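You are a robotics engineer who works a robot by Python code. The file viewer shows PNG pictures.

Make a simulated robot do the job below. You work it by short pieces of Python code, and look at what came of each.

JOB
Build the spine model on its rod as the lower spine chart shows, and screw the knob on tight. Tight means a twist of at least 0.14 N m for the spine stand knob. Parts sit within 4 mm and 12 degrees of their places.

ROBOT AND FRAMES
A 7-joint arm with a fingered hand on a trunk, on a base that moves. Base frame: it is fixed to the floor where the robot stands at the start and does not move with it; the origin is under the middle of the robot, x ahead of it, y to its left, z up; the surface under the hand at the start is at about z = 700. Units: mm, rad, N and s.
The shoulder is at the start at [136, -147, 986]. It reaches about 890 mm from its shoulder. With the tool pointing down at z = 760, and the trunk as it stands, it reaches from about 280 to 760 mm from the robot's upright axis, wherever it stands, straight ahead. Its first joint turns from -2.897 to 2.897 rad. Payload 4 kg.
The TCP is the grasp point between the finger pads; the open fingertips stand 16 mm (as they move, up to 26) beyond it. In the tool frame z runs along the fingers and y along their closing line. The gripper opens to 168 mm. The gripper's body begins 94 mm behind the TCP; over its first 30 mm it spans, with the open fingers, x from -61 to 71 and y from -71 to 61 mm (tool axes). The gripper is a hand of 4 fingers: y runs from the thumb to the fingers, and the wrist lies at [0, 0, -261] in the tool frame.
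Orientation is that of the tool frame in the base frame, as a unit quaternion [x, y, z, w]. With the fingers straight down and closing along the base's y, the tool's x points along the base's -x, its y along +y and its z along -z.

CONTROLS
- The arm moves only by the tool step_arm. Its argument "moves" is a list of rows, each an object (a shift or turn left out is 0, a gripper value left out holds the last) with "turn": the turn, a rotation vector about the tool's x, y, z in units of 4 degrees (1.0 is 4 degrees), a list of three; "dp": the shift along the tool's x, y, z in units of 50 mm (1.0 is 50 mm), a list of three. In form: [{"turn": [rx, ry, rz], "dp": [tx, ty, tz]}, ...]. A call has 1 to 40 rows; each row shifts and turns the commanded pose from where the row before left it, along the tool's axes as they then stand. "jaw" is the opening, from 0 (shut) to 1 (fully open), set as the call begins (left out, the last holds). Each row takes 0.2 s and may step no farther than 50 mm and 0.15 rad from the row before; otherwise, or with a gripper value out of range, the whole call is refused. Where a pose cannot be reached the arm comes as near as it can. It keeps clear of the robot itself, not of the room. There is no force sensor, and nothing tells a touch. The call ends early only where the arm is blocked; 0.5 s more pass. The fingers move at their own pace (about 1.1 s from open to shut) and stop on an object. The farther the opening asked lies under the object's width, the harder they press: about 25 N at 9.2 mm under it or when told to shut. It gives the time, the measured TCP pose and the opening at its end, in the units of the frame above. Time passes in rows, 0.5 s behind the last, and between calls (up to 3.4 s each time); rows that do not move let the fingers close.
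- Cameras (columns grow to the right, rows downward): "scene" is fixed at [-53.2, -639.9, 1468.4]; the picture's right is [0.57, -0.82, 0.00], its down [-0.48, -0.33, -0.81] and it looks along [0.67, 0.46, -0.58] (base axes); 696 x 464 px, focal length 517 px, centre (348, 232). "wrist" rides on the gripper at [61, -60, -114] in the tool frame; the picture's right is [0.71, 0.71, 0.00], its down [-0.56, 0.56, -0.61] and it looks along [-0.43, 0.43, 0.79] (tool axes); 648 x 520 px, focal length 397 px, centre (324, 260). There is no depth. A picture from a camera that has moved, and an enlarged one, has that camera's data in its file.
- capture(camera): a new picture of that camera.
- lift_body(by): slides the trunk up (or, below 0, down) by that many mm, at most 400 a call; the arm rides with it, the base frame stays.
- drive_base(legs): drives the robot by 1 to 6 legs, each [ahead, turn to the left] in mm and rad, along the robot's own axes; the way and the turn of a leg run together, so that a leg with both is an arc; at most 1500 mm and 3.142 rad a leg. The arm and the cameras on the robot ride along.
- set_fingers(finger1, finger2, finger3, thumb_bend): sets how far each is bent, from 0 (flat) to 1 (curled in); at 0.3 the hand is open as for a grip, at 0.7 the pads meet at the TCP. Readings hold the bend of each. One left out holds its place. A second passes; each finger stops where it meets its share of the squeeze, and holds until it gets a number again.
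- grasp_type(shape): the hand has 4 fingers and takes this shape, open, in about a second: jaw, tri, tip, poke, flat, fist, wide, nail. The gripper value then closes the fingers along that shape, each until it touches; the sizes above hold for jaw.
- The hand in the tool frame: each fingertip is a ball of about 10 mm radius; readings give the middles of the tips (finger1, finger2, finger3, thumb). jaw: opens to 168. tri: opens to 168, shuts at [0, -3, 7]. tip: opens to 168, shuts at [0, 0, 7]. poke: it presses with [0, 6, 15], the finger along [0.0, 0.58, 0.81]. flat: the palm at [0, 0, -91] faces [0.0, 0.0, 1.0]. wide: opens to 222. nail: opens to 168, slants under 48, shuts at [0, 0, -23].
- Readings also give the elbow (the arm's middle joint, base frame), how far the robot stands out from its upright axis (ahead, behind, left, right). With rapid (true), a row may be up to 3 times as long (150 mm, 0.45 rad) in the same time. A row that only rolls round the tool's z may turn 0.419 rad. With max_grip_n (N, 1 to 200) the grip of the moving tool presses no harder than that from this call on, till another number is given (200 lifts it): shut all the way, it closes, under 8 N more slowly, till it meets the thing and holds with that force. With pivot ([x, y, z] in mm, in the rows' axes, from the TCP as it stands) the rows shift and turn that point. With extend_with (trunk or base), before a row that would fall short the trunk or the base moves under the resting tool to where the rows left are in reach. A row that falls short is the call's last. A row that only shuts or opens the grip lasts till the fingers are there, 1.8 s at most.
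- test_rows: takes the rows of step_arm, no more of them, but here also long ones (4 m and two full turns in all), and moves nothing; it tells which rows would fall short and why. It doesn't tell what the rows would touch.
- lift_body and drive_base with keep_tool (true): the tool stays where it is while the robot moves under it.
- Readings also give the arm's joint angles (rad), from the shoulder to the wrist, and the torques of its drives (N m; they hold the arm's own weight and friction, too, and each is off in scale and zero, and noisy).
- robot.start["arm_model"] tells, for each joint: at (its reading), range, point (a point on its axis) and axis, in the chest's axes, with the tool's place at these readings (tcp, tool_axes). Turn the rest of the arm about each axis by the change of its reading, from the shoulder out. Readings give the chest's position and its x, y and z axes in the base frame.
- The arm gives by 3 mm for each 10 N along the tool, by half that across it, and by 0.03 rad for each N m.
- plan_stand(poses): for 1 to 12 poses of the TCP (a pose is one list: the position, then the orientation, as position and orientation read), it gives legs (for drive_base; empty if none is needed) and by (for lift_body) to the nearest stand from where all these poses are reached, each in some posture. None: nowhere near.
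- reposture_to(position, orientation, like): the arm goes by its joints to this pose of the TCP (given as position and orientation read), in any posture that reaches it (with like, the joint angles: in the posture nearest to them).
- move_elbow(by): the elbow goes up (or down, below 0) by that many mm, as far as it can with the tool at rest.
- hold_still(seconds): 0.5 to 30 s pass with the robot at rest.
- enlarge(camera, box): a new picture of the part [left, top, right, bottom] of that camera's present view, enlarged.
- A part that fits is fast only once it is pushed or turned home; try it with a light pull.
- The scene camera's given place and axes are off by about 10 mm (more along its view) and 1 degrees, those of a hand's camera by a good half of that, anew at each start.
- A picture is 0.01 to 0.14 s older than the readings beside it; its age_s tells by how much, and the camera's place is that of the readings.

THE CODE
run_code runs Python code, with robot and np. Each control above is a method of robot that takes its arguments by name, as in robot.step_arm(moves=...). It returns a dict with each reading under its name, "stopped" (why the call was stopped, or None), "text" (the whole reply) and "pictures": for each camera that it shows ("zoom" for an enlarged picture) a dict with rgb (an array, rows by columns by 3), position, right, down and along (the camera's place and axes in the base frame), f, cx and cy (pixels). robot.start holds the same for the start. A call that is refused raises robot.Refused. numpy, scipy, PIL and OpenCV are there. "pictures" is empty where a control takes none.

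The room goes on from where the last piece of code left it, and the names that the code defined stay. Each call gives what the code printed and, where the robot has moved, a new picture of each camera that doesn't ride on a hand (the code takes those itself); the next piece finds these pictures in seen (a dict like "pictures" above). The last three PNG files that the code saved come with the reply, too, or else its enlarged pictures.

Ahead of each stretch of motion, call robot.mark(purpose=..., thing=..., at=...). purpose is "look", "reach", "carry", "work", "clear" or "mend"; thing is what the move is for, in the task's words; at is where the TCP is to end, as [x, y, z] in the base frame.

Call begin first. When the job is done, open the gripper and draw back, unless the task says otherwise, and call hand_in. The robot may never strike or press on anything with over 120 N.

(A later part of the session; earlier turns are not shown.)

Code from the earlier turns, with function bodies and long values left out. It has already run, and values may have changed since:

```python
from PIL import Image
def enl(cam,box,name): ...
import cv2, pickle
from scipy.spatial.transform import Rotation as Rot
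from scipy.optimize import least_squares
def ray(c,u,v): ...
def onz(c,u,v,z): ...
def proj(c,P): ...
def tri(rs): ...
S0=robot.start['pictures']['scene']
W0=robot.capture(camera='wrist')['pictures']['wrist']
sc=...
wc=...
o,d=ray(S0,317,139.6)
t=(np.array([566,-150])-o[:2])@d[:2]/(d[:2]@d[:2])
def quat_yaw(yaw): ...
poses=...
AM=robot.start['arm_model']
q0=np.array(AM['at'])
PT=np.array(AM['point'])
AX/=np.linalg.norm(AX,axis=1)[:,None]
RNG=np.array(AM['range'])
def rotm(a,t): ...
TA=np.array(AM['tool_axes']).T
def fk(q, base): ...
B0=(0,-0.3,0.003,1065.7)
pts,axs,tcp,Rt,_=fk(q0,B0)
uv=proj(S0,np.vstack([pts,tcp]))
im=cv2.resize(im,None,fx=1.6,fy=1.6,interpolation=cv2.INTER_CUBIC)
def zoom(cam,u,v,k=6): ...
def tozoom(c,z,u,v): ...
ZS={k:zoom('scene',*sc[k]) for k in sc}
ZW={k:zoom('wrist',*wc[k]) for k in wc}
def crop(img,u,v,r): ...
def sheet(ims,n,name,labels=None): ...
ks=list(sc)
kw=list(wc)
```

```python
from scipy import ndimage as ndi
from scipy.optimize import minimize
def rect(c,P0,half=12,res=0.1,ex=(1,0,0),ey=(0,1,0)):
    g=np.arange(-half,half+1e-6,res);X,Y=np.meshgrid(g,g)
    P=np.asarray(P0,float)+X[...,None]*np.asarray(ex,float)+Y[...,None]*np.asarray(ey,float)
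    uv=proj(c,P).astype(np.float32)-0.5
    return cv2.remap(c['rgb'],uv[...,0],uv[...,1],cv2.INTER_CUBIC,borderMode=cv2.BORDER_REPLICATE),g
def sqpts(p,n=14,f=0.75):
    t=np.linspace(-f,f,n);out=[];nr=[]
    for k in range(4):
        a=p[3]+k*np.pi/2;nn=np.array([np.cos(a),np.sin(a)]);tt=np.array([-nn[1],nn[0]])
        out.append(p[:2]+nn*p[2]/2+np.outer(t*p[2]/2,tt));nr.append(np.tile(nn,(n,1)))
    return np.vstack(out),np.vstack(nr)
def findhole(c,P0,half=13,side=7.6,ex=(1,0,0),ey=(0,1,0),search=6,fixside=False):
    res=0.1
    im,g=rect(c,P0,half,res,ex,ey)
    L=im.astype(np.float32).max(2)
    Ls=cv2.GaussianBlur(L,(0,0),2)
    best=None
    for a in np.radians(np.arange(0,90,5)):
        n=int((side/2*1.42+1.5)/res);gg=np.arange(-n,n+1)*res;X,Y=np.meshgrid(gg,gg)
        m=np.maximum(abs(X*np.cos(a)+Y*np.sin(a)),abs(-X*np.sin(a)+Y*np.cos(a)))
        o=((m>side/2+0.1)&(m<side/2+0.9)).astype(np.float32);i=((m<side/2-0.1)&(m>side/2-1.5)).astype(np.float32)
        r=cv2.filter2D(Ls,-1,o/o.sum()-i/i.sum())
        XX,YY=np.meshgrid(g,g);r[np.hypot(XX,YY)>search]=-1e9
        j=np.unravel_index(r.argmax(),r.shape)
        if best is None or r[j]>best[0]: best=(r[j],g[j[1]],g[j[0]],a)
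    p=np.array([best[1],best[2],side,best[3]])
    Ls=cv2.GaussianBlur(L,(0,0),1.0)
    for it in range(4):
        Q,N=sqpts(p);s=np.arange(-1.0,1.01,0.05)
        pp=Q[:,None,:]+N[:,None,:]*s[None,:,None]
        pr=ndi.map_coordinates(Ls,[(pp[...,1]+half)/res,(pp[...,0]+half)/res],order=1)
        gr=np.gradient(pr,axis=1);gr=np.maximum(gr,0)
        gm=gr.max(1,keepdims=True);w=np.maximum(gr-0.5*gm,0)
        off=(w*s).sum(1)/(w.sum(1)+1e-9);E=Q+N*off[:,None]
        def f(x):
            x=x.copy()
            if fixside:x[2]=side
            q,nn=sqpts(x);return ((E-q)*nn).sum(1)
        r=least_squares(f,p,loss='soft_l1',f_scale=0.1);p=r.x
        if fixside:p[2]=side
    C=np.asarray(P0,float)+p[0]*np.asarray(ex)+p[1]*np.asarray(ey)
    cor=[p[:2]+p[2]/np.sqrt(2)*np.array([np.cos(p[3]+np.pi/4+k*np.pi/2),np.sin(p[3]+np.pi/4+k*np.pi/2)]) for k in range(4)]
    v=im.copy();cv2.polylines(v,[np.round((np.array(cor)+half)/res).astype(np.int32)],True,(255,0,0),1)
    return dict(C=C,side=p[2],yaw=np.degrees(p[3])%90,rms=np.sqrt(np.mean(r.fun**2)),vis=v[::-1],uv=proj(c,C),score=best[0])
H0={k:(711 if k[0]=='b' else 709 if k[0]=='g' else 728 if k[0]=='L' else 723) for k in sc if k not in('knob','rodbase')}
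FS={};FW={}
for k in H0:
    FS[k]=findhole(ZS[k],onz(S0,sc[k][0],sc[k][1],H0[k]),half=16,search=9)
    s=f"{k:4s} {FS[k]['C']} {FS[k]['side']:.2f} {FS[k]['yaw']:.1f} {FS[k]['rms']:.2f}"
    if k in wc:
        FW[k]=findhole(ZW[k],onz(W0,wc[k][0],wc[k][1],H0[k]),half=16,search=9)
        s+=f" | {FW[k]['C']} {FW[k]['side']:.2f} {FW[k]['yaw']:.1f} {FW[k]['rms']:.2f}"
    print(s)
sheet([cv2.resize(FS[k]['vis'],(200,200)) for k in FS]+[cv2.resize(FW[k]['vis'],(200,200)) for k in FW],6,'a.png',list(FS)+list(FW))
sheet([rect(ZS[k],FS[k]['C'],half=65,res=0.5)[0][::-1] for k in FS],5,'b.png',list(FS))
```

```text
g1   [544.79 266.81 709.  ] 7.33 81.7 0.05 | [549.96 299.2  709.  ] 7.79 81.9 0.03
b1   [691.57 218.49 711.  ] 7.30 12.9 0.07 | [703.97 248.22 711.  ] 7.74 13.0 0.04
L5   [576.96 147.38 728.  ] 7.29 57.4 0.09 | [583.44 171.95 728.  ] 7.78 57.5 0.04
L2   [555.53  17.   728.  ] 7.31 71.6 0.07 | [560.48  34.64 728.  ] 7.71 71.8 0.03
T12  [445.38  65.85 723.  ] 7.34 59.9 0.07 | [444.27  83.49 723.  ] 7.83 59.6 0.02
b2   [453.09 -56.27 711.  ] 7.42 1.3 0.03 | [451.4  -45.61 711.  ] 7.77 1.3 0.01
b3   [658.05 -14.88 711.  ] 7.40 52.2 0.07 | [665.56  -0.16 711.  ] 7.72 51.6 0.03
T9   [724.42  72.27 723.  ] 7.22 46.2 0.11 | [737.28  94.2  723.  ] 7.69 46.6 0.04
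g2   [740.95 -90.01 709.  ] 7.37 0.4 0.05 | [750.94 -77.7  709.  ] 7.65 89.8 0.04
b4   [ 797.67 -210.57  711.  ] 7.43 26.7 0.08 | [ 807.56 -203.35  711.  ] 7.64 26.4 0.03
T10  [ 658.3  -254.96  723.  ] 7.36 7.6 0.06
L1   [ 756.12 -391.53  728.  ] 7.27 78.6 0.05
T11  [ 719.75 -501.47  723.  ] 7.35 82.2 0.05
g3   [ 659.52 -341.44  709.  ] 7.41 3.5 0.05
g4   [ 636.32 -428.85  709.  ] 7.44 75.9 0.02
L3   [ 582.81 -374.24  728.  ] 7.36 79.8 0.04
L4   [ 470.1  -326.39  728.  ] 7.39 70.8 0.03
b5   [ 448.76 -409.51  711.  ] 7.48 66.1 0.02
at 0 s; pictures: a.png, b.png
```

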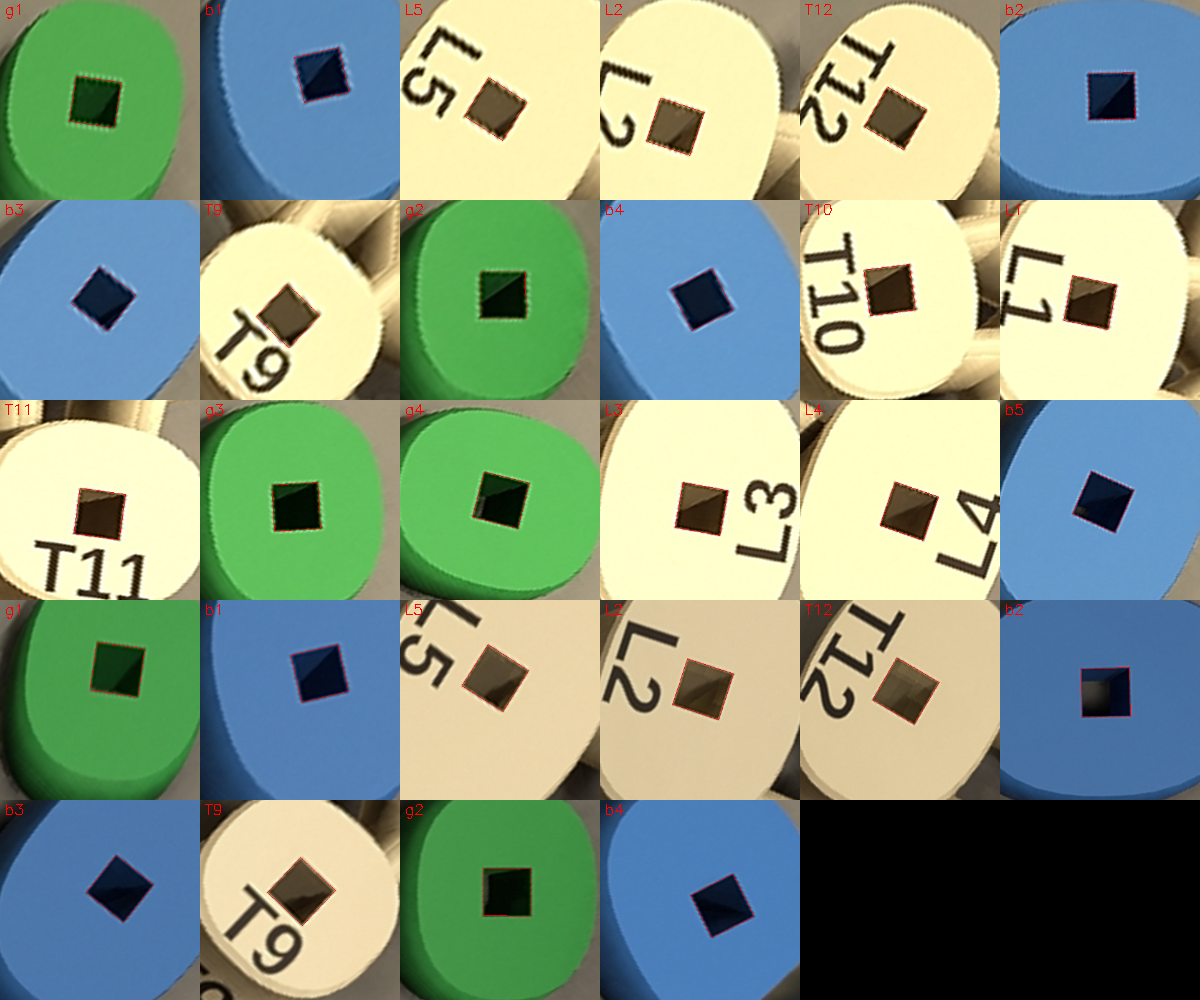

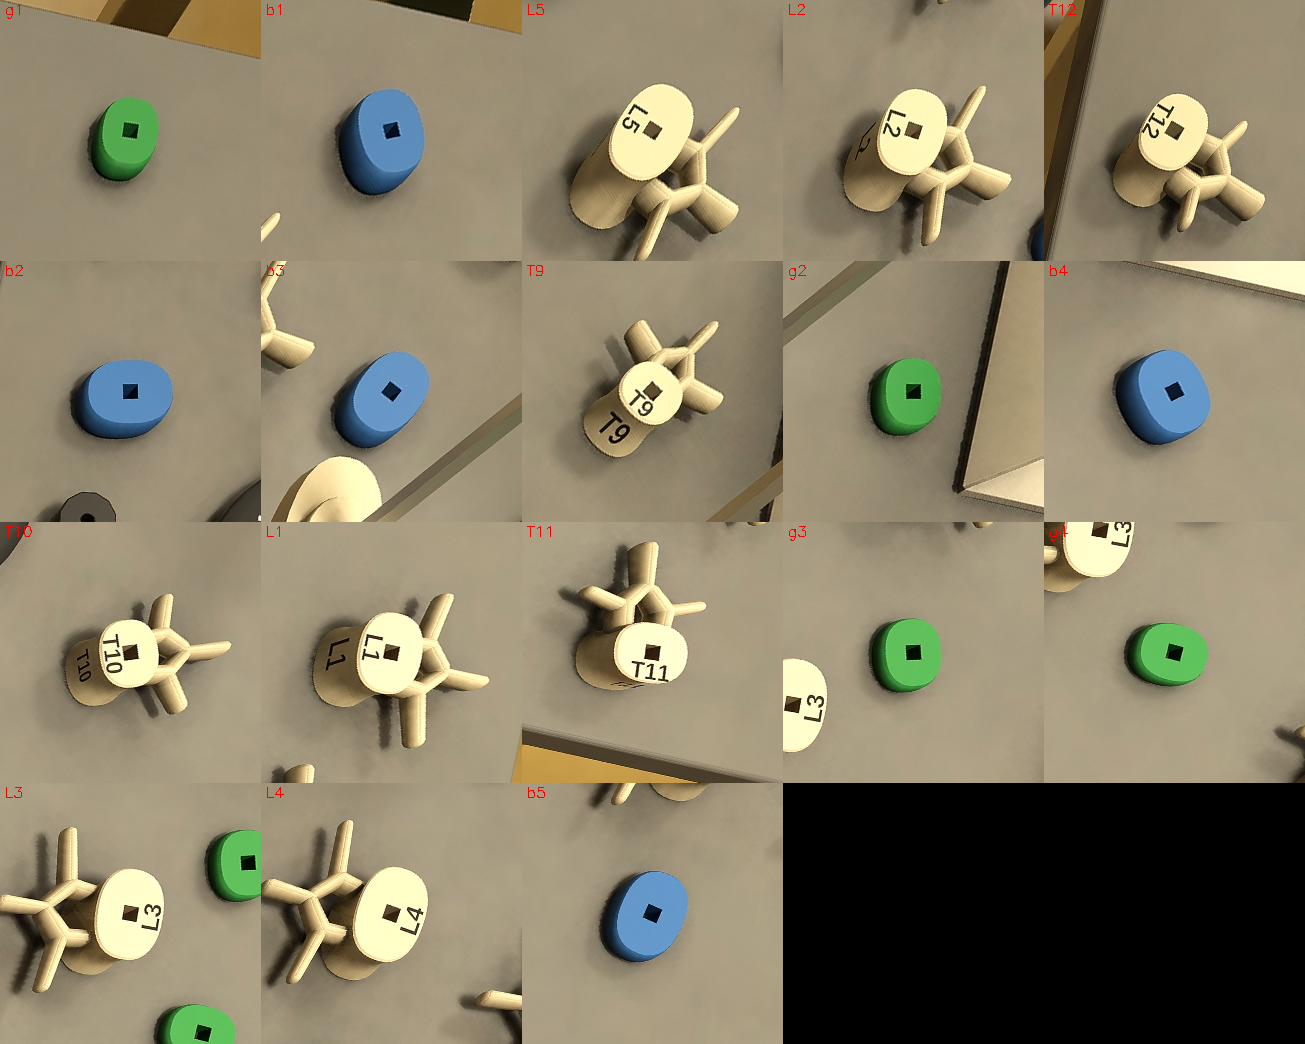

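```python
def Rdown(yaw): return rotm([0,0,1],yaw)@np.diag([-1.,1,-1])
def ik(P,R,base,qs,fix=None,it=60):
    q=np.array(qs,float)
    for i in range(it):
        pts,axs,t,Rt,_=fk(q,base)
        e=np.r_[P-t,300*Rot.from_matrix(R@Rt.T).as_rotvec()]
        if np.linalg.norm(e)<0.05: break
        J=np.vstack([np.cross(axs,t-pts).T,300*axs.T])
        if fix is not None: J[:,fix]=0
        dq=J.T@np.linalg.solve(J@J.T+25*np.eye(6),e)
        m=abs(dq).max()
        if m>0.3:dq*=0.3/m
        q=np.clip(q+dq,RNG[:,0],RNG[:,1])
    return q,np.linalg.norm(e)
def segdist(a,b,c,d):
    t=np.linspace(0,1,25)[:,None];P=a+(b-a)*t
    s=np.clip((P-c)@(d-c)/((d-c)@(d-c)),0,1)[:,None]
    return np.linalg.norm(P-(c+s*(d-c)),axis=1).min()
ROD=np.array([567.,-148.]);RTOP=1096.
def clearance(q,base,colz=790):
    pts,axs,t,Rt,_=fk(q,base)
    segs=[(pts[2],pts[3],65),(pts[3],pts[3]+1e-3,78),(pts[3],pts[4],62),(pts[4],pts[5],58),(pts[5],t-Rt[:,2]*150,58)]
    c=min(segdist(a,b,np.r_[ROD,700],np.r_[ROD,RTOP])-r-5 for a,b,r in segs)
    c2=min(segdist(a,b,np.r_[ROD+[12,-2.4],700],np.r_[ROD+[12,-2.4],max(701,colz-40)])-r-50 for a,b,r in segs)
    return min(c,c2)
PP={k:((FS[k]['C']+FW[k]['C'])/2 if k in FW else FS[k]['C']+[4,3,0]) for k in FS}
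PP['knob']=np.array([429,-114,714.])
colz={'b2':790,'L5':800,'b4':830,'L4':840,'b3':870,'L3':880,'b5':910,'L2':920,'b1':950,'L1':960,'g2':985,'T12':990,'g3':1015,'T11':1020,'g4':1040,'T10':1050,'g1':1070,'T9':1075,'knob':1090}
def planar(P,base,j1):
    J1=np.array([base[0],base[1]])+60*np.array([np.cos(base[2]),np.sin(base[2])])
    a=base[2]-j1;S=J1+166*np.array([np.cos(a),np.sin(a)])
    d=P[:2]-S;h=np.arctan2(d[1],d[0])
    j2=a-h
    qs=[j1,j2,0.5,1.5,0,1.0,0]
    return ik(P,Rdown(h),base,qs,fix=0)
for base in [(150,-15,-0.2,1100),(150,-45,-0.2,1100),(165,-35,-0.2,1100)]:
    print(base)
    for k in ['b4','g2','b3','T10','T9','L1','T11','b1','g1','b2','knob','b5']:
        row=[]
        for j1 in np.arange(-1.5,1.51,0.3):
            q,e=planar(np.r_[PP[k][:2],708],base,j1)
            row.append(f"{clearance(q,base,colz[k]):4.0f}" if e<1 else '   .')
        print(f"{k:5s}",' '.join(row))
```

```text
(150, -15, -0.2, 1100)
b4       .    .    .  -12    1   -2   -7  -17  -35    .    .
g2      30   54   62   62   61   52   38   13  -22  -41    .
b3      59   59   59   59   59   59   59   52   34   25   30
T10      .  -74  -57  -25   -8    1    5    4   -0   -6  -14
T9     139  141  141  139  115   91   74   60   19    .    .
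L1       .    .    .    .    .   -7   24   49   58    .    .
T11      .    .    .    .    .    .   35   74    .    .    .
b1     269  265  236  197  158  129  111  104    .    .    .
g1     311  275  227  181  143  122  122  130  136    .    .
b2      86   77    .    .    .    .    .    .   81   84   86
knob    46   44   37    .    .    .    .    .    .   34   43
b5       .    .   93  102  108  113  128  156  178  178  178
(150, -45, -0.2, 1100)
b4       .    .  -12  -13    0   -3   -1   -7  -21    .    .
g2      36   54   56   58   58   41   30    5  -33  -51    .
b3      59   59   59   59   59   59   59   43   24   16   22
T10      .  -58  -41  -15   -2    6    8    7    3   -3   -9
T9     133  135  136  128  100   77   61   40   -6    .    .
L1       .    .    .    .  -20   11   41   68   75    .    .
T11      .    .    .    .    .    .   71  105  111    .    .
b1     255  247  216  177  139  112   95    .    .    .    .
g1     294  256  208  163  128  112  113  117    .    .    .
b2      84   72    .    .    .    .    .    .   83   85   86
knob    46   40   32    .    .    .    .    .    .   37   45
b5       .  108  104  113  110  114  132  163  178  178  178
(165, -35, -0.2, 1100)
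b4       .    .   -9   -1    7    0   -0    2  -21    .    .
g2      43   58   62   65   62   42   31   18  -18  -49    .
b3      59   59   59   59   59   59   59   50   30   19   23
T10    -94  -60  -40  -14   -1    7   10    8    4   -2   -9
T9     137  140  141  130  100   76   62   50   11    .    .
L1       .    .    .    .  -29    3   33   61   72   77    .
T11      .    .    .    .    .   16   59   93  112    .    .
b1     262  250  217  176  137  109   92   87    .    .    .
g1     292  252  203  157  121  102  104  113  114    .    .
b2      82   70    .    .    .    .    .    .   83   84   86
knob    46   40   33    .    .    .    .    .    .   34   42
b5       .  100   95  104  100  103  119  149  178  178  178
at 0 s; pictures: none, as the robot has not moved
```

```python
zc=robot.enlarge(camera='scene',box=[0,330,200,464])['pictures']['zoom']
for uv in [(452,245),(432,258),(190,463),(303,254),(190,238)]:
    print(uv,[np.round(onz(zc,*uv,z)[:2]) for z in (200,500,700,800,850,880)])
def colpts(top):
    # points of the built column (processes), table frame -> base
    u=np.array([.98,-.2]);v=np.array([.2,.98]);out=[]
    for z in np.arange(800,top-15,15):
        w=48 if z<985 else 36
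        for a,b in [(30,w),(30,-w),(55,0),(0,24),(0,-24),(-18,0)]: out.append(np.r_[ROD+a*u+b*v,z])
    for z in np.arange(790,RTOP+1,8): out.append(np.r_[ROD,z])
    return np.array(out)
def pseg(P,a,b):
    s=np.clip((P-a)@(b-a)/((b-a)@(b-a)+1e-9),0,1)[:,None];return np.linalg.norm(P-(a+s*(b-a)),axis=1).min()
def clearance(q,base,colz=790):
    pts,axs,t,Rt,_=fk(q,base);C=colpts(colz)
    segs=[(pts[2],pts[3],65),(pts[3],pts[3],78),(pts[3],pts[4],62),(pts[4],pts[5],58),(pts[5],t-Rt[:,2]*150,58)]
    return min(pseg(C,a,b)-r-4 for a,b,r in segs)
for base in [(135,-90,-0.4,1100),(125,-140,-0.5,1100),(125,-140,-0.2,1100),(115,-190,-0.5,1100)]:
    print(base)
    for k in ['b4','g2','b3','T10','T9','L1','T11','b1','g1','b2','knob','b5','L4']:
        row=[]
        for j1 in np.arange(-1.8,1.51,0.3):
            q,e=planar(np.r_[PP[k][:2],708],base,j1)
            row.append(f"{clearance(q,base,colz[k]):4.0f}" if e<1 else '   .')
        print(f"{k:5s}",' '.join(row))
```

```text
(452, 245) [array([359., 413.]), array([262., 164.]), array([197.,  -2.]), array([164., -85.]), array([ 148., -127.]), array([ 138., -152.])]
(432, 258) [array([342., 416.]), array([248., 166.]), array([186.,  -0.]), array([155., -84.]), array([ 139., -125.]), array([ 130., -150.])]
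(190, 463) [array([126., 410.]), array([ 84., 162.]), array([56., -4.]), array([ 41., -87.]), array([  34., -128.]), array([  30., -153.])]
(303, 254) [array([283., 507.]), array([204., 236.]), array([151.,  55.]), array([124., -35.]), array([111., -81.]), array([ 103., -108.])]
(190, 238) [array([238., 600.]), array([169., 307.]), array([123., 111.]), array([100.,  13.]), array([ 89., -35.]), array([ 82., -65.])]
(135, -90, -0.4, 1100)
b4       .    .    .  -32   -7    0   10    4    3    .    .    .
g2       .   38   39   43   44   34   19  -10  -53    .    .    .
b3      53   53   53   53   53   53   49   27    7    3    .    .
T10    -56  -43  -27   -6    7   14   16   14   10    6    2   -4
T9     127  126  125  121   95   68   46   12    .    .    .    .
L1       .    .    .    .    9   39   69   95  102  104    .    .
T11      .    .    .    .    .   68  100  134  159  141    .    .
b1     228  223  200  164  128   99    .    .    .    .    .    .
g1     301  267  223  179  146  129  120    .    .    .    .    .
b2      85   73    .    .    .    .    .   85   84   86   88    .
knob    62   52    .    .    .    .    .    .   52   58   62    .
b5       .  135  134  135  129  132  151  182  183  183  183  183
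L4       .  103  103  110  110  110  110  110  110  110  110  110
(125, -140, -0.5, 1100)
b4       .    .  -63  -21    2   17   17   19    .    .    .    .
g2      11   20   24   28   25   12  -13  -47    .    .    .    .
b3      53   53   53   53   53   40   17   -6  -11    .    .    .
T10    -42  -25   -8    5   14   17   17   15   12    9    6    .
T9     110  108  104   87   60   33  -10    .    .    .    .    .
L1       .    .    .   23   54   83  112  123  131    .    .    .
T11      .    .    .    .   85  115  149  181  189    .    .    .
b1     199  187  160  125   93    .    .    .    .    .    .    .
g1     268  233  192  156  131  109    .    .    .    .    .    .
b2      81   69    .    .    .   86   84   83   84   87    .    .
knob    54    .    .    .    .    .    .   55   60   62    .    .
b5     162  158  156  146  145  159  183  183  183  183  183  183
L4     110  110  110  110  110    .    .  110  110  110  110  110
(125, -140, -0.2, 1100)
b4       .    .    .  -57  -19   -0   13   16   13    .    .    .
g2       .   16   26   30   34   32   20   -4  -39  -52    .    .
b3      53   53   53   53   53   53   47   26    2   -8    .    .
T10      .  -46  -27  -10    4   13   17   17   15   11    8    6
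T9       .  116  114  111   95   67   42    7    .    .    .    .
L1       .    .    .    .   12   43   72  101  116  123    .    .
T11      .    .    .    .    .   74  103  137  169  182    .    .
b1       .  207  198  167  132   99    .    .    .    .    .    .
g1     287  274  237  195  157  132  115    .    .    .    .    .
b2      88   80    .    .    .    .    .   85   84   84   87    .
knob    62   55   41    .    .    .    .    .   54   58   62   62
b5       .    .  150  150  140  138  150  177  183  183  183  183
L4       .  110  110  110  110  110  110    .    .  110  110  110
(115, -190, -0.5, 1100)
b4       .    .  -59  -15   11   23   28   47    .    .    .    .
g2      -2    1    6   10    7   -8  -32  -36    .    .    .    .
b3      53   53   53   50   37   17   -8  -22    .    .    .    .
T10    -31  -16   -2    9   16   18   18   16   15   14    6    .
T9      88   84   77   60   30   -9    .    .    .    .    .    .
L1       .    .    .   55   84  113  134  145  152    .    .    .
T11      .    .    .   91  118  149  183  208  210    .    .    .
b1       .    .  136    .    .    .    .    .    .    .    .    .
g1     247  215  178  144  112    .    .    .    .    .    .    .
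b2      83   75    .    .   86   84   82   82   84   87    .    .
knob    52    .    .    .    .    .   56   60   62   62    .    .
b5     179  179  171  162  165  183    .    .  183  183  183  183
L4     110  110  110  110  110    .    .  110  110  110  110  110
at 0 s; pictures: 055_zoom.png
```

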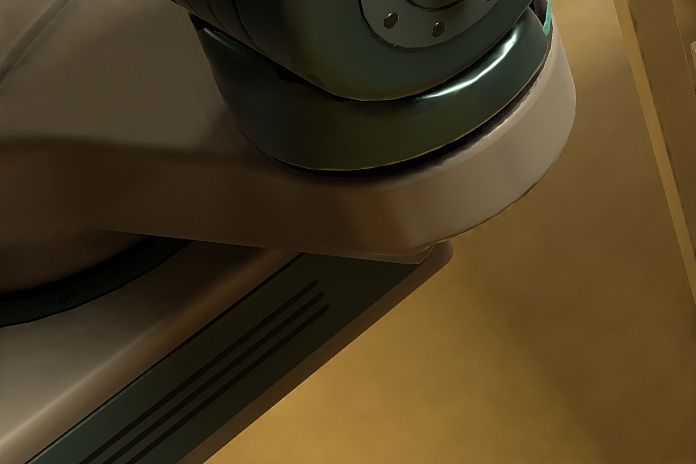

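```python
res=[]
for bx,by,bh in [(150,-110,-0.45),(160,-120,-0.45),(150,-140,-0.5),(160,-140,-0.3),(160,-140,-0.7),(150,-165,-0.5),(175,-100,-0.3)]:
    base=(bx,by,bh,1100);print(base,'edge dist',round(386-(bx*.98-by*.2)))
    for k in ['b4','g2','T10','b1','knob','rod']:
        row=[]
        for j1 in np.arange(-2.1,1.81,0.3):
            q,e=planar(np.r_[PP[k][:2],708] if k!='rod' else np.r_[ROD,1130],base,j1)
            row.append(f"{clearance(q,base,colz.get(k,800)):4.0f}" if e<1 else '   .')
        print(f"{k:5s}",' '.join(row))
```

```text
(150, -110, -0.45, 1100) edge dist 217
b4       .    .    .  -43   -7    0   10   23   19   15    .    .    .    .
g2       .   25   35   41   47   38   27   19  -11  -52    .    .    .    .
T10      .  -48  -32  -10    4   14   20   20   17   13    9    5   -1    .
b1       .  216  207  175  137  103   76    .    .    .    .    .    .    .
knob    62   55   43    .    .    .    .    .    .   55   60   62    .    .
rod    124  124  124  124  124  124  124  124  124  124  124  124  124    .
(160, -120, -0.45, 1100) edge dist 205
b4       .    .    .  -33   -3    3   13   29   29   20    .    .    .    .
g2       .   31   35   43   50   34   25   23   -6  -45    .    .    .    .
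T10    -49  -42  -26   -6    8   18   23   23   20   15   11    7    2    .
b1       .  211  198  165  126   92   66    .    .    .    .    .    .    .
knob    61   51    .    .    .    .    .    .    .   56   60    .    .    .
rod    124  124  124  124  124  122  121  124  124  124  124  124  124    .
(150, -140, -0.5, 1100) edge dist 211
b4       .    .    .  -34   -4    8   23   35   27   38    .    .    .    .
g2       .   24   27   35   41   29   24    6  -27  -44    .    .    .    .
T10    -45  -36  -18   -2   11   19   22   21   18   15   11    8   -1    .
b1       .  197  183  150  113   81    .    .    .    .    .    .    .    .
knob    60   49    .    .    .    .    .    .   55   58   62    .    .    .
rod    124  124  124  124  124  124  124  124  124  124  124  124    .    .
(160, -140, -0.3, 1100) edge dist 201
b4       .    .    .  -48   -7    1   10   26   40   28   36    .    .    .
g2       .   17   29   38   47   37   25   23    9  -25  -45    .    .    .
T10      .  -46  -28  -11    4   16   23   24   22   18   14   10    6   -3
b1       .  207  203  174  137  100   70    .    .    .    .    .    .    .
knob    62   54   42    .    .    .    .    .    .   55   58   62    .    .
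rod    124  124  124  124  124  124  115  124  124  124  124  124  124    .
(160, -140, -0.7, 1100) edge dist 201
b4       .    .  -45   -6    6   21   38   34   33    .    .    .    .    .
g2      21   23   32   40   30   24   14  -15  -40    .    .    .    .    .
T10    -37  -20   -4    9   18   23   23   20   17   13   10    5    .    .
b1     195  185  155  118   84    .    .    .    .    .    .    .    .    .
knob    50    .    .    .    .    .    .   55   58   62    .    .    .    .
rod    124  124  124  124  124  124  124  124  124  124  124  124    .    .
(150, -165, -0.5, 1100) edge dist 206
b4       .    .  -55  -27    0   15   32   41   36    .    .    .    .    .
g2       .   16   20   31   35   25   23   -0  -30  -36    .    .    .    .
T10    -41  -29  -13    2   14   21   23   22   19   16   13   11   -0    .
b1       .  184  168  135   99   68    .    .    .    .    .    .    .    .
knob    57   45    .    .    .    .    .    .   57   60   62    .    .    .
rod    124  124  124  124  124  124  124  124  124  124  124  124    .    .
(175, -100, -0.3, 1100) edge dist 194
b4       .    .    .  -31    1    5    3   12   27   25   12    .    .    .
g2       .   27   44   51   59   48   30   22   23   -3  -46    .    .    .
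T10      .  -55  -42  -21    1   13   22   25   23   19   14    8    2   -2
b1     230  228  223  193  153  114   82   61    .    .    .    .    .    .
knob     .   57   49    .    .    .    .    .    .    .   54   58    .    .
rod    124  124  124  124  124  124  102  108  124  124  124  124  124    .
at 0 s; pictures: none, as the robot has not moved
```

```python
for base in [(163,-114,-0.61,1065),(163,-114,-0.61,1103)]:
    print(base,'edge dist',round(386-(base[0]*.98-base[1]*.2)))
    print('     ',' '.join(f"{j:4.1f}" for j in np.arange(-2.1,1.81,0.3)))
    for k in ['b5','L5','b4','L4','b3','L3','b2','L2','b1','L1','g2','T12','g3','T11','g4','T10','g1','T9','knob']:
        row=[]
        for j1 in np.arange(-2.1,1.81,0.3):
            q,e=planar(np.r_[PP[k][:2],708],base,j1)
            row.append(f"{clearance(q,base,colz.get(k,800)):4.0f}" if e<1 else '   .')
        print(f"{k:5s}",' '.join(row))
a=rect(ZW['rodbase'],onz(W0,163,157,786),half=35,res=0.125)[0][::-1]
b=rect(ZS['rodbase'],onz(S0,323,282,786),half=35,res=0.125)[0][::-1]
sheet([a,b],2,'a.png')
zs=robot.enlarge(camera='scene',box=[270,240,386,350])['pictures']['zoom']
zw=robot.enlarge(camera='wrist',box=[110,40,270,200])['pictures']['zoom']
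sheet([rect(zs,np.r_[ROD,703],half=110,res=0.4)[0][::-1],rect(zw,np.r_[ROD,703],half=110,res=0.4)[0][::-1]],2,'b.png')
```

```text
(163, -114, -0.61, 1065) edge dist 203
      -2.1 -1.8 -1.5 -1.2 -0.9 -0.6 -0.3  0.0  0.3  0.6  0.9  1.2  1.5  1.8
b5       .  140  138  123  112  113  133    .    .  183  183  183  183  183
L5     218  215  186  150  116   92   81   79   68    .    .    .    .    .
b4       .    .  -47  -22  -13   -5   12   25   19   32    .    .    .    .
L4       .  106  104  110  103    .    .    .    .  110  110  110  110  110
b3      53   53   53   53   53   51   40   17   -5  -11   -5    .    .    .
L3      71   61   63   75   74   83  105  108  108  108  108  108  108  108
b2      88    .    .    .    .    .    .   83   82   84    .    .    .    .
L2      79   79   79   79   79   79   79   65   56   55   63    .    .    .
b1     211  205  178  141  104   75   57    .    .    .    .    .    .    .
L1       .    .    .   -7   14   39   69  101  120  125  118    .    .    .
g2      14   31   33   38   32   17   13   -4  -36  -49    .    .    .    .
T12    174    .    .    .    .  113  114  127  140  142    .    .    .    .
g3       .   13   16   40   47   59   82   88   87   85   81   75   67    .
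T11      .    .    .    .   46   67   98  134  168  185  170    .    .    .
g4       .    .   34   52   61   77  103  136  156  156  153  149  142    .
T10    -50  -36  -21   -4    7   15   18   17   14   11    8    5   -5    .
g1     274  240  196  150  115   95   87    .    .    .    .    .    .    .
T9     118  118  116  103   72   44   23   -1    .    .    .    .    .    .
knob    62    .    .    .    .    .    .    .    .   61   62    .    .    .
(163, -114, -0.61, 1103) edge dist 203
      -2.1 -1.8 -1.5 -1.2 -0.9 -0.6 -0.3  0.0  0.3  0.6  0.9  1.2  1.5  1.8
b5       .  143  143  129  117  116  134  168  183  183  183  183  183  183
L5     219  219  190  154  120   98   88   84   69    .    .    .    .    .
b4       .    .  -48  -11    1    9   23   34   22    .    .    .    .    .
L4       .  107  108  110  108  107    .    .    .  110  110  110  110  110
b3      53   53   53   53   53   53   50   27    2  -11   -5    .    .    .
L3      71   62   68   81   82   89  108  108  108  108  108  108  108  108
b2      81   66    .    .    .    .    .   86   83   84    .    .    .    .
L2      79   79   79   79   79   79   79   72   60   57   63    .    .    .
b1     211  208  181  144  107   77    .    .    .    .    .    .    .    .
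L1       .    .    .   -7   20   46   76  106  126  127    .    .    .    .
g2      13   31   38   47   41   28   25    8  -28  -49    .    .    .    .
T12    174  174    .    .  132  116  119  132  145  145    .    .    .    .
g3       .   13   21   48   56   67   89   91   90   87   82   76    .    .
T11      .    .    .    .   46   70  101  138  171  187  168    .    .    .
g4       .    .   34   58   69   84  109  141  159  158  155  150  141    .
T10    -49  -31  -13    2   14   21   23   21   17   13    9    5   -7    .
g1     281  247  203  158  125  107   95    .    .    .    .    .    .    .
T9     118  120  121  109   79   53   31    4    .    .    .    .    .    .
knob    56   44    .    .    .    .    .    .   54   58   62    .    .    .
at 0 s; pictures: a.png, b.png
```

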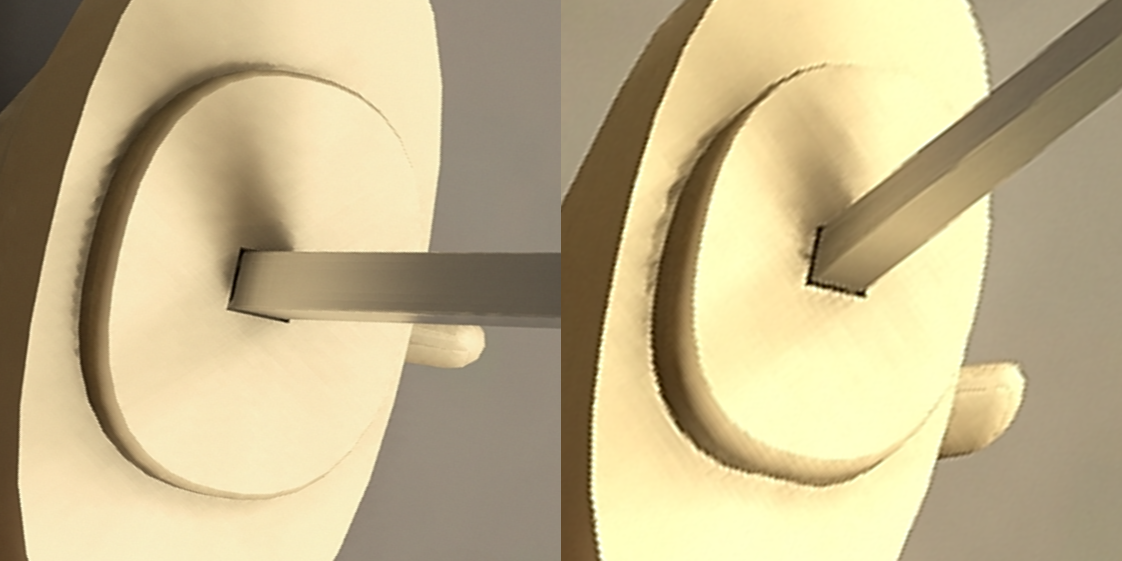

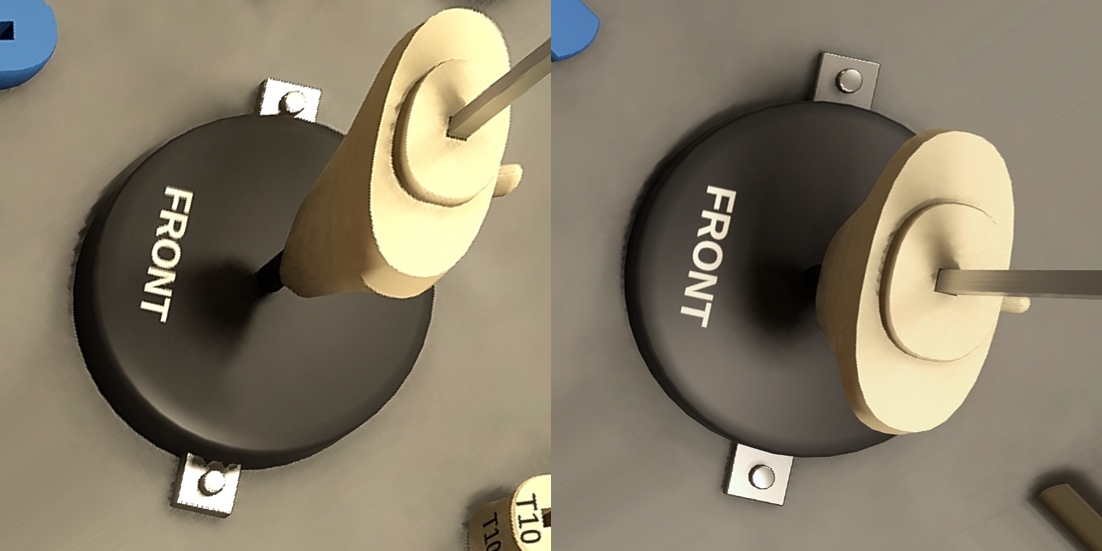

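```python
OBS=[]  # (view id, key, normalised xy)
VIEWS={}
def addview(vid,c,kind): VIEWS[vid]=dict(kind=kind,p=np.array(c['position'],float),R=np.array([c['right'],c['down'],c['along']]).T)
def nrm(c,uv): return np.array([(uv[0]-c['cx'])/c['f'],(uv[1]-c['cy'])/c['f']])
addview('S',S0,'scene');addview('W0',W0,'wrist')
for k in FS: OBS.append(('S',k,nrm(ZS[k],FS[k]['uv'])))
for k in FW: OBS.append(('W0',k,nrm(ZW[k],FW[k]['uv'])))
def show(r):
    print('t',r['time'],'stop',r['stopped'],'pos',r['position'],'q',r['orientation'],'w',r['grip_width'])
    print(' joints',r['joint angles'],'base',r['robot x, y, heading'],'chest',r['chest position'][2],'tq',r['joint torques'])
    print(' bend',r['bend'],'tips',r['fingertips'])
robot.mark(purpose='reach',thing='blue disc for L5',at=[449,-409,712])
r=robot.lift_body(by=35);show(r)
r=robot.drive_base(legs=[[0,-0.61],[199,0]]);show(r)
W1=robot.capture(camera='wrist')['pictures']['wrist'];Image.fromarray(W1['rgb']).save('a.png')
print(r['text'])
```

```text
t 0.9 stop None pos [367.7, -90.0, 1137.8] q [0.0, 1.0, 0.0, 0.0] w 168.1
 joints [1.093, -1.176, -0.293, 1.864, -0.525, 1.571, -0.962] base [0.0, -0.4, 0.003] chest 1101.6 tq [0.11, -0.03, -4.33, -6.31, 0.1, 0.1, 0.04]
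 bend [0.3, 0.3, 0.3, 0.3] tips [[92.7, 0.3, 7.3], [0.2, 93.1, 8.2], [-93.1, 0.6, 7.1], [-0.2, -93.2, 6.8]]
t 4.3 stop None pos [415.3, -399.9, 1137.0] q [0.3, 0.954, 0.0, 0.0] w 168.1
 joints [1.094, -1.178, -0.293, 1.861, -0.527, 1.573, -0.96] base [163.8, -116.1, -0.608] chest 1100.2 tq [-0.24, 0.47, -4.56, -6.19, 0.06, 0.02, -0.01]
 bend [0.3, 0.3, 0.3, 0.3] tips [[92.7, 0.3, 7.3], [0.2, 93.1, 8.2], [-93.1, 0.6, 7.1], [-0.2, -93.2, 6.8]]
time: 4.3
position: [415.3, -399.9, 1137.0]
orientation: [0.3, 0.954, 0.0, 0.0]
grip_width: 168.1
shape: jaw
bend: [0.3, 0.3, 0.3, 0.3]
fingertips: [[92.7, 0.3, 7.3], [0.2, 93.1, 8.2], [-93.1, 0.6, 7.1], [-0.2, -93.2, 6.8]]
joint angles: [1.094, -1.178, -0.293, 1.861, -0.527, 1.573, -0.96]
joint torques: [-0.24, 0.47, -4.56, -6.19, 0.06, 0.02, -0.01]
elbow: [159.4, -291.0, 1363.1]
trunk travel left (down, up): [-585.0, 5.0]
robot x, y, heading: [163.8, -116.1, -0.608]
stands out: [473.0, 255.0, 267.0, 267.0]
chest position: [165.4, -114.5, 1100.2]
chest axes: [[0.8203, -0.5719, -0.0005], [0.5719, 0.8203, 0.0], [0.0004, -0.0003, 1.0]]
at 4 s; pictures: scene, a.png
```

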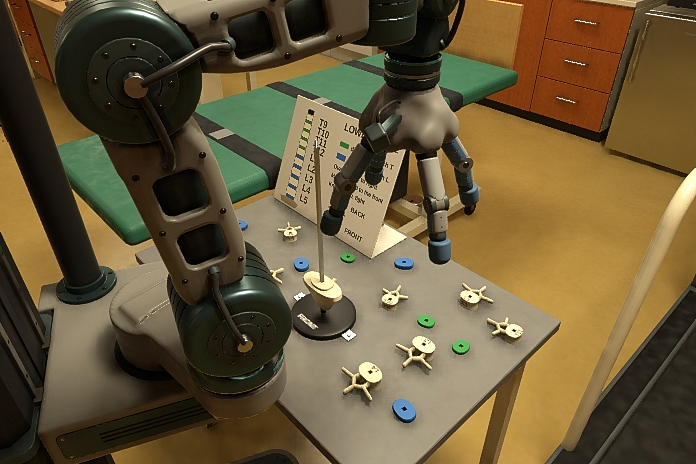

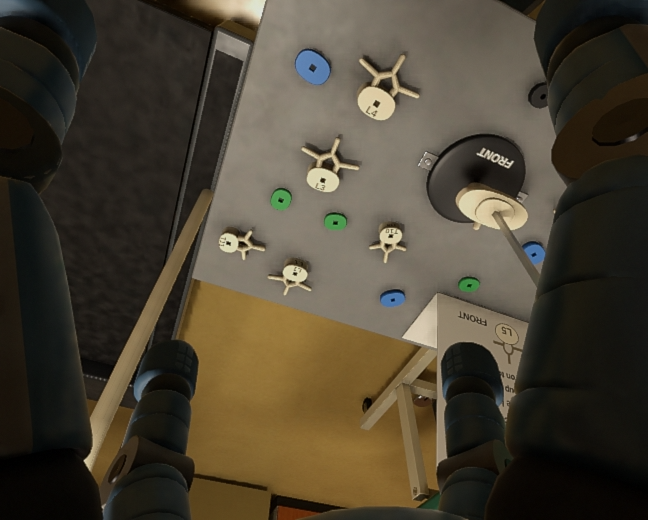

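```python
CAL={'scene':np.zeros(6),'wrist':np.zeros(6)}
def corr(c,kind):
    d=CAL[kind];R=np.array([c['right'],c['down'],c['along']]).T
    U,_,Vt=np.linalg.svd(R);R=U@Vt
    R2=R@Rot.from_rotvec(d[3:]).as_matrix()
    o=dict(c);o['position']=np.array(c['position'],float)+R@d[:3];o['right'],o['down'],o['along']=R2.T;o['raw']=c
    return o
def pic(cam): return corr(robot.capture(camera=cam)['pictures'][cam],cam)
def zoomat(cam,c,P,k=6):
    u,v=proj(c,P);return corr(zoom(cam,u,v,k),cam)
PTS={k:np.array(PP[k]) for k in FS}
def survey(vid,keys,search=5,minscore=25):
    c=pic('wrist');addview(vid,c['raw'],'wrist');vis=[];lab=[]
    for k in keys:
        u,v=proj(c,PTS[k])
        if not(15<u<633 and 15<v<505) or (PTS[k]-c['position'])@c['along']<0: continue
        dist=np.linalg.norm(PTS[k]-c['position'])
        z=zoomat('wrist',c,PTS[k],k=min(6,max(2,dist/60)))
        f=findhole(z,PTS[k],half=search+8,search=search)
        ok=f['score']>minscore and f['rms']<0.12 and abs(f['side']-7.6)<0.5
        print(k,f['C']-PTS[k],f"{f['side']:.2f} {f['yaw']:.1f} rms {f['rms']:.2f} sc {f['score']:.0f}",'' if ok else 'REJ')
        if ok: OBS.append((vid,k,nrm(z,f['uv'])))
        vis.append(cv2.resize(f['vis'],(160,160)));lab.append(k)
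    if vis: sheet(vis,6,'holes.png',lab)
    return c
def BA(verbose=True):
    keys=sorted({k for _,k,_ in OBS});vids=[v for v in VIEWS if VIEWS[v]['kind']=='wrist']
    ki={k:i for i,k in enumerate(keys)};vi={v:i for i,v in enumerate(vids)}
    nb=12+3*len(keys)
    def f(x):
        P=x[12:nb].reshape(-1,3);N=x[nb:].reshape(-1,6);out=[];cams={}
        for v,V in VIEWS.items():
            d=x[:6] if V['kind']=='scene' else x[6:12]
            U,_,Vt=np.linalg.svd(V['R']);R=U@Vt;p=V['p']
            if V['kind']=='wrist':
                n=N[vi[v]];R=Rot.from_rotvec(n[3:]).as_matrix()@R;p=p+n[:3]
            cams[v]=(p+R@d[:3],R@Rot.from_rotvec(d[3:]).as_matrix())
        for v,k,m in OBS:
            p,R=cams[v];q=R.T@(P[ki[k]]-p);out.append((q[:2]/q[2]-m)/(0.00015+0.05/q[2]))
        out.append(x[:12]/np.array([10,10,20,.017,.017,.017,6,6,10,.01,.01,.01]))
        out.append((N/np.array([.4,.4,.4,.001,.001,.001])).ravel())
        for cl in 'bg':
            z=np.array([P[ki[k],2] for k in keys if k[0]==cl and len(k)==2]);out.append((z-z.mean())/0.1)
        out.append(np.array([(P[ki[k],2]-H0.get(k,PTS[k][2]))/30 for k in keys]))
        return np.concatenate(out)
    x0=np.r_[CAL['scene'],CAL['wrist'],np.concatenate([PTS[k] for k in keys]),np.zeros(6*len(vids))]
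    r=least_squares(f,x0,x_scale='jac',loss='soft_l1',f_scale=2.0)
    x=r.x;CAL['scene']=x[:6].copy();CAL['wrist']=x[6:12].copy()
    sd=np.sqrt(np.diag(np.linalg.inv(r.jac.T@r.jac)))
    for k in keys: PTS[k]=x[12+3*ki[k]:15+3*ki[k]].copy()
    if verbose:
        print('rms',np.sqrt(np.mean(r.fun[:2*len(OBS)]**2)),'max',abs(r.fun[:2*len(OBS)]).max())
        print('scene',x[:3],np.degrees(x[3:6]),'sd',sd[:3]);print('wrist',x[6:9],np.degrees(x[9:12]),'sd',sd[6:9],np.degrees(sd[9:12]))
        for k in keys: print(k,PTS[k],sd[12+3*ki[k]:15+3*ki[k]])
        for v in vids: n=x[nb:].reshape(-1,6)[vi[v]];print(v,n[:3],n[3:]*1000)
    return r
BA(False)
c=survey('W1',['b5','L4','L3','g4','g3','T11','L1','T10','b4','g2'],search=12)
r=BA()
```

```text
b5 [-0.25 -4.11  0.  ] 7.58 66.2 rms 0.01 sc 116 
L4 [-1.75 -4.94  0.  ] 7.63 71.0 rms 0.02 sc 143 
L3 [-0.98 -4.79  0.  ] 7.60 80.1 rms 0.02 sc 154 
g4 [ 0.04 -4.05  0.  ] 7.55 75.9 rms 0.03 sc 119 
g3 [ 0.07 -3.93  0.  ] 7.54 3.3 rms 0.04 sc 115 
T11 [-1.02 -5.7   0.  ] 7.55 82.5 rms 0.03 sc 173 
L1 [ 0.1  -4.25  0.  ] 7.49 78.2 rms 0.04 sc 170 
T10 [-1.02 -4.57  0.  ] 7.57 7.2 rms 0.04 sc 161 
b4 [ 0.47 -3.65  0.  ] 7.48 26.6 rms 0.03 sc 125 
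g2 [ 0.29 -3.42  0.  ] 7.53 0.1 rms 0.04 sc 110 
rms 0.0415054258092263 max 0.12723252548490363
scene [  3.17   2.72 -25.03] [ 0.57 -0.2   0.15] sd [3.87 4.65 5.39]
wrist [2.86 0.14 5.79] [ 0.35 -0.72 -0.26] sd [3.9  4.95 4.38] [0.2  0.29 0.36]
L1 [ 766.86 -391.59  726.53] [8.76 6.82 6.17]
L2 [561.53  29.86 727.29] [7.32 6.22 6.1 ]
L3 [ 586.35 -375.02  728.26] [6.87 5.45 6.11]
L4 [ 469.99 -326.65  729.14] [5.75 4.56 6.09]
L5 [582.34 162.9  729.9 ] [8.   7.24 6.13]
T10 [ 664.15 -252.33  724.08] [7.65 6.02 6.17]
T11 [ 724.74 -505.56  724.81] [8.41 6.76 6.17]
T12 [445.44  76.56 725.6 ] [6.44 5.83 6.11]
T9 [736.22  87.72 723.05] [9.18 7.68 6.14]
b1 [700.08 236.14 713.93] [9.42 8.5  6.15]
b2 [452.44 -49.93 713.93] [6.1  5.11 6.15]
b3 [663.68  -5.94 713.93] [8.23 6.73 6.15]
b4 [ 806.07 -207.01  713.93] [9.27 7.14 6.15]
b5 [ 446.28 -412.53  713.93] [5.61 4.5  6.15]
g1 [549.34 286.22 711.03] [8.25 8.04 6.18]
g2 [749.53 -82.37 711.03] [8.85 7.01 6.18]
g3 [ 663.58 -341.73  711.03] [7.66 6.   6.18]
g4 [ 639.1  -431.42  711.03] [7.44 5.94 6.18]
W0 [-0.01 -0.    0.03] [-0.01 -0.11  0.08]
W1 [ 0.01  0.01 -0.03] [-0.05  0.13 -0.11]
at 4 s; pictures: holes.png
```

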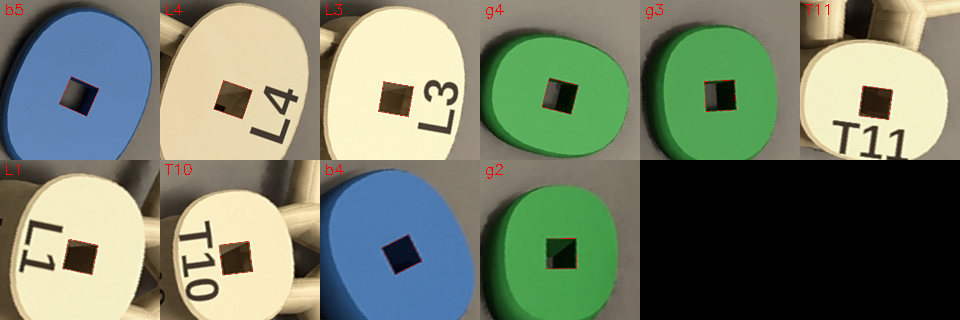

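```python
CAM_T=np.array([61.,-60,-114])
def toolpose(craw):
    # tool pose from the (finer) camera record
    Rc=np.array([craw['right'],craw['down'],craw['along']]).T
    U,_,Vt=np.linalg.svd(Rc);Rc=U@Vt
    return Rc@RCT.T
al=np.array([-0.43,0.43,0.79]);rt=np.array([1,1,0])/np.sqrt(2)
# camera axes in the tool frame, from the start record
e=np.arctan2(np.hypot(0.4339,0.4346),0.7892)
al=np.array([-np.sin(e)/np.sqrt(2),np.sin(e)/np.sqrt(2),np.cos(e)]);RCT=np.array([rt,np.cross(al,rt),al]).T
print(np.degrees(e),RCT,toolpose(W0)*1000,toolpose(W1)*1000,sep='\n')
print(toolpose(W0).T@(W0['position']-robot.start['position']),toolpose(W1).T@(W1['position']-np.array([415.3,-399.9,1137.0])))
ST={}
def upd(r):
    ST['r']=r;ST['P']=np.array(r['position']);ST['R']=Rot.from_quat(r['orientation']).as_matrix();ST['q']=np.array(r['joint angles'])
    b=r['robot x, y, heading'];ch=r['chest position'];ST['base']=(b[0],b[1],b[2],ch[2])
def yawof(R): return np.arctan2(-R[0,1],R[1,1])
CMD={'P':np.array([415.3,-399.9,1137.0]),'R':toolpose(W1)}
def rows_to(poses):
    P,R=CMD['P'].copy(),CMD['R'].copy();rows=[]
    for P2,R2 in poses:
        dp=R.T@(P2-P)/50;tn=np.degrees(Rot.from_matrix(R.T@R2).as_rotvec())/4
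        rows.append({'dp':[float(x) for x in dp],'turn':[float(x) for x in tn]});P,R=P2,R2
    return rows
def run(poses,jaw=None,**kw):
    rows=rows_to(poses)
    if jaw is not None: kw['jaw']=float(jaw)
    r=robot.step_arm(moves=rows,**kw);upd(r)
    if r['stopped'] is None: CMD['P'],CMD['R']=np.array(poses[-1][0],float),poses[-1][1].copy()
    else: print('STOPPED',r['stopped'],r['text']);CMD['P'],CMD['R']=ST['P'].copy(),ST['R'].copy()
    er=Rot.from_matrix(ST['R']@CMD['R'].T).as_rotvec()
    print(f"t {r['time']} pos {ST['P']} err {ST['P']-CMD['P']} rot(mrad) {er*1000} w {r['grip_width']} q {ST['q']} chest {ST['base'][3]}")
    return r
def path(way,yaw1,vmax=45,wmax=0.14,blend=40,ease=True,yawspan=(0,1),yaw0=None):
    # way: corner points after the present one; corners are rounded; yaw runs along
    Pn=[CMD['P']]+[np.array(w,float) for w in way];D=[Pn[0]]
    for i in range(1,len(Pn)-1):
        a,b,c=Pn[i-1],Pn[i],Pn[i+1];la,lc=np.linalg.norm(b-a),np.linalg.norm(c-b)
        r_=min(blend,la/2 if i>1 else la*.8,lc/2 if i<len(Pn)-2 else lc*.8)
        s=b+(a-b)*r_/la;e_=b+(c-b)*r_/lc
        for t in np.linspace(0,1,12): D.append((1-t)**2*s+2*t*(1-t)*b+t*t*e_)
    D.append(Pn[-1]);D=np.array(D);s=np.r_[0,np.cumsum(np.linalg.norm(np.diff(D,axis=0),axis=1))];L=max(s[-1],1e-6)
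    y0=yawof(CMD['R']) if yaw0 is None else yaw0
    if yaw0 is None: yaw1=y0+(yaw1-y0+np.pi)%(2*np.pi)-np.pi
    u=np.linspace(0,1,400);Y=y0+(yaw1-y0)*np.clip((u-yawspan[0])/(yawspan[1]-yawspan[0]),0,1)
    cost=np.r_[0,np.cumsum(np.maximum(L/399/vmax,abs(np.diff(Y))/wmax))];T=cost[-1]
    if ease and T>2.2:
        n=int(np.ceil(T+0.9));w=np.ones(n);w[0]=w[-1]=0.55
    else: n=max(1,int(np.ceil(T-1e-6)));w=np.ones(n)
    us=np.interp(np.cumsum(w)/w.sum()*T,cost,u)
    Rerr=CMD['R']@Rdown(y0).T
    out=[]
    for j,x in enumerate(us):
        P=np.array([np.interp(x*L,s,D[:,i]) for i in range(3)])
        Re=Rot.from_rotvec(Rot.from_matrix(Rerr).as_rotvec()*(1-(j+1)/n)).as_matrix()
        out.append((P,Re@Rdown(np.interp(x,u,Y))))
    return out
ps=path([[432,-406,930]],np.radians(-85))
print(len(ps));print(robot.test_rows(moves=rows_to(ps))['text'])
r=run(ps,jaw=64/168);show(r)
c=survey('W2',['b5','L4','L3','g4','g3','T11','L1','T10','b4','g2'],search=9)
Image.fromarray(c['rgb']).save('a.png')
r=BA()
```

```text
37.8885615327949
[[ 0.71 -0.56 -0.43]
 [ 0.71  0.56  0.43]
 [ 0.   -0.61  0.79]]
[[-1000.      -1.39     0.29]
 [   -1.39  1000.      -0.3 ]
 [   -0.29    -0.3  -1000.  ]]
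[[ -821.31   570.48     0.25]
 [  570.48   821.31    -0.09]
 [   -0.26     0.07 -1000.  ]]
[  60.25  -61.65 -112.7 ] [  61.17  -60.52 -114.12]
8
every row is in reach
fingertips at the last pose, as now bent (base frame): [[423.0, -313.0, 924.0], [524.0, -397.0, 924.0], [439.0, -498.0, 924.0], [339.0, -413.0, 924.0]]
t 6.8 pos [ 430.9 -404.5  930. ] err [-1.1  1.5  0. ] rot(mrad) [ 2.7   2.95 -3.8 ] w 62.8 q [ 0.78 -0.92 -0.22  2.56 -0.    0.81 -0.55] chest 1100.5
t 6.8 stop None pos [430.9, -404.5, 930.0] q [0.677, 0.736, 0.0, -0.002] w 62.8
 joints [0.778, -0.923, -0.22, 2.559, -0.003, 0.806, -0.546] base [163.6, -115.9, -0.608] chest 1100.5 tq [0.17, 0.45, -4.46, -4.95, -0.07, 0.1, -0.05]
 bend [0.55, 0.55, 0.55, 0.55] tips [[42.1, -0.5, 7.3], [0.3, 40.7, 7.4], [-42.2, 0.1, 6.7], [-0.2, -41.5, 7.5]]
b5 [-2.07  0.3   0.  ] 7.68 65.9 rms 0.01 sc 117 
L4 [-1.93  0.17  0.  ] 7.68 70.9 rms 0.01 sc 137 
L3 [-7.54 -4.55  0.  ] 7.34 19.5 rms 0.39 sc 55 REJ
g4 [-2.35 -0.17  0.  ] 7.62 75.7 rms 0.01 sc 129 
g3 [-4.72 -7.56  0.  ] 8.15 51.1 rms 0.35 sc 4 REJ
T11 [-0.91  8.95  0.  ] 7.31 12.2 rms 0.32 sc 1 REJ
L1 [-2.02 -4.15  0.  ] 7.52 66.2 rms 0.39 sc 2 REJ
rms 0.11126965009784975 max 0.4059046184552834
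scene [  2.9    2.66 -24.24] [ 0.55 -0.32  0.08] sd [1.88 4.2  3.46]
wrist [4.21 0.45 5.91] [ 0.42 -0.6  -0.36] sd [1.02 3.17 3.9 ] [0.16 0.15 0.19]
L1 [ 765.72 -389.21  726.38] [2.14 2.19 5.08]
L2 [559.74  31.57 727.09] [1.55 1.87 5.02]
L3 [ 585.51 -373.02  727.97] [1.39 1.5  5.04]
L4 [ 469.15 -324.87  728.8 ] [1.02 1.07 5.04]
L5 [580.24 164.62 729.65] [2.   2.32 5.07]
T10 [ 663.03 -250.17  723.72] [1.6  1.83 5.11]
T11 [ 723.92 -503.18  724.64] [2.11 2.04 5.04]
T12 [443.61  78.04 725.38] [1.55 1.61 5.02]
T9 [734.04  89.7  722.89] [2.1  2.7  5.07]
b1 [697.62 237.99 713.72] [2.23 2.95 4.96]
b2 [450.89 -48.44 713.72] [1.15 1.4  4.96]
b3 [661.87  -4.02 713.72] [1.58 2.21 4.96]
b4 [ 804.54 -204.67  713.72] [1.82 2.5  4.96]
b5 [ 445.54 -410.8   713.72] [1.02 1.07 4.96]
g1 [546.87 287.73 710.92] [2.3  2.5  5.01]
g2 [747.73 -80.25 710.92] [1.75 2.4  5.01]
g3 [ 662.46 -339.61  710.92] [1.56 1.81 5.01]
g4 [ 638.18 -429.34  710.93] [1.63 1.72 5.01]
W0 [0.   0.03 0.02] [ 0.15 -0.14 -0.26]
W1 [-0.03 -0.04 -0.08] [-0.25  0.38 -0.66]
W2 [0.03 0.01 0.06] [-0.04 -0.15  0.97]
at 7 s; pictures: scene, holes.png, a.png
```

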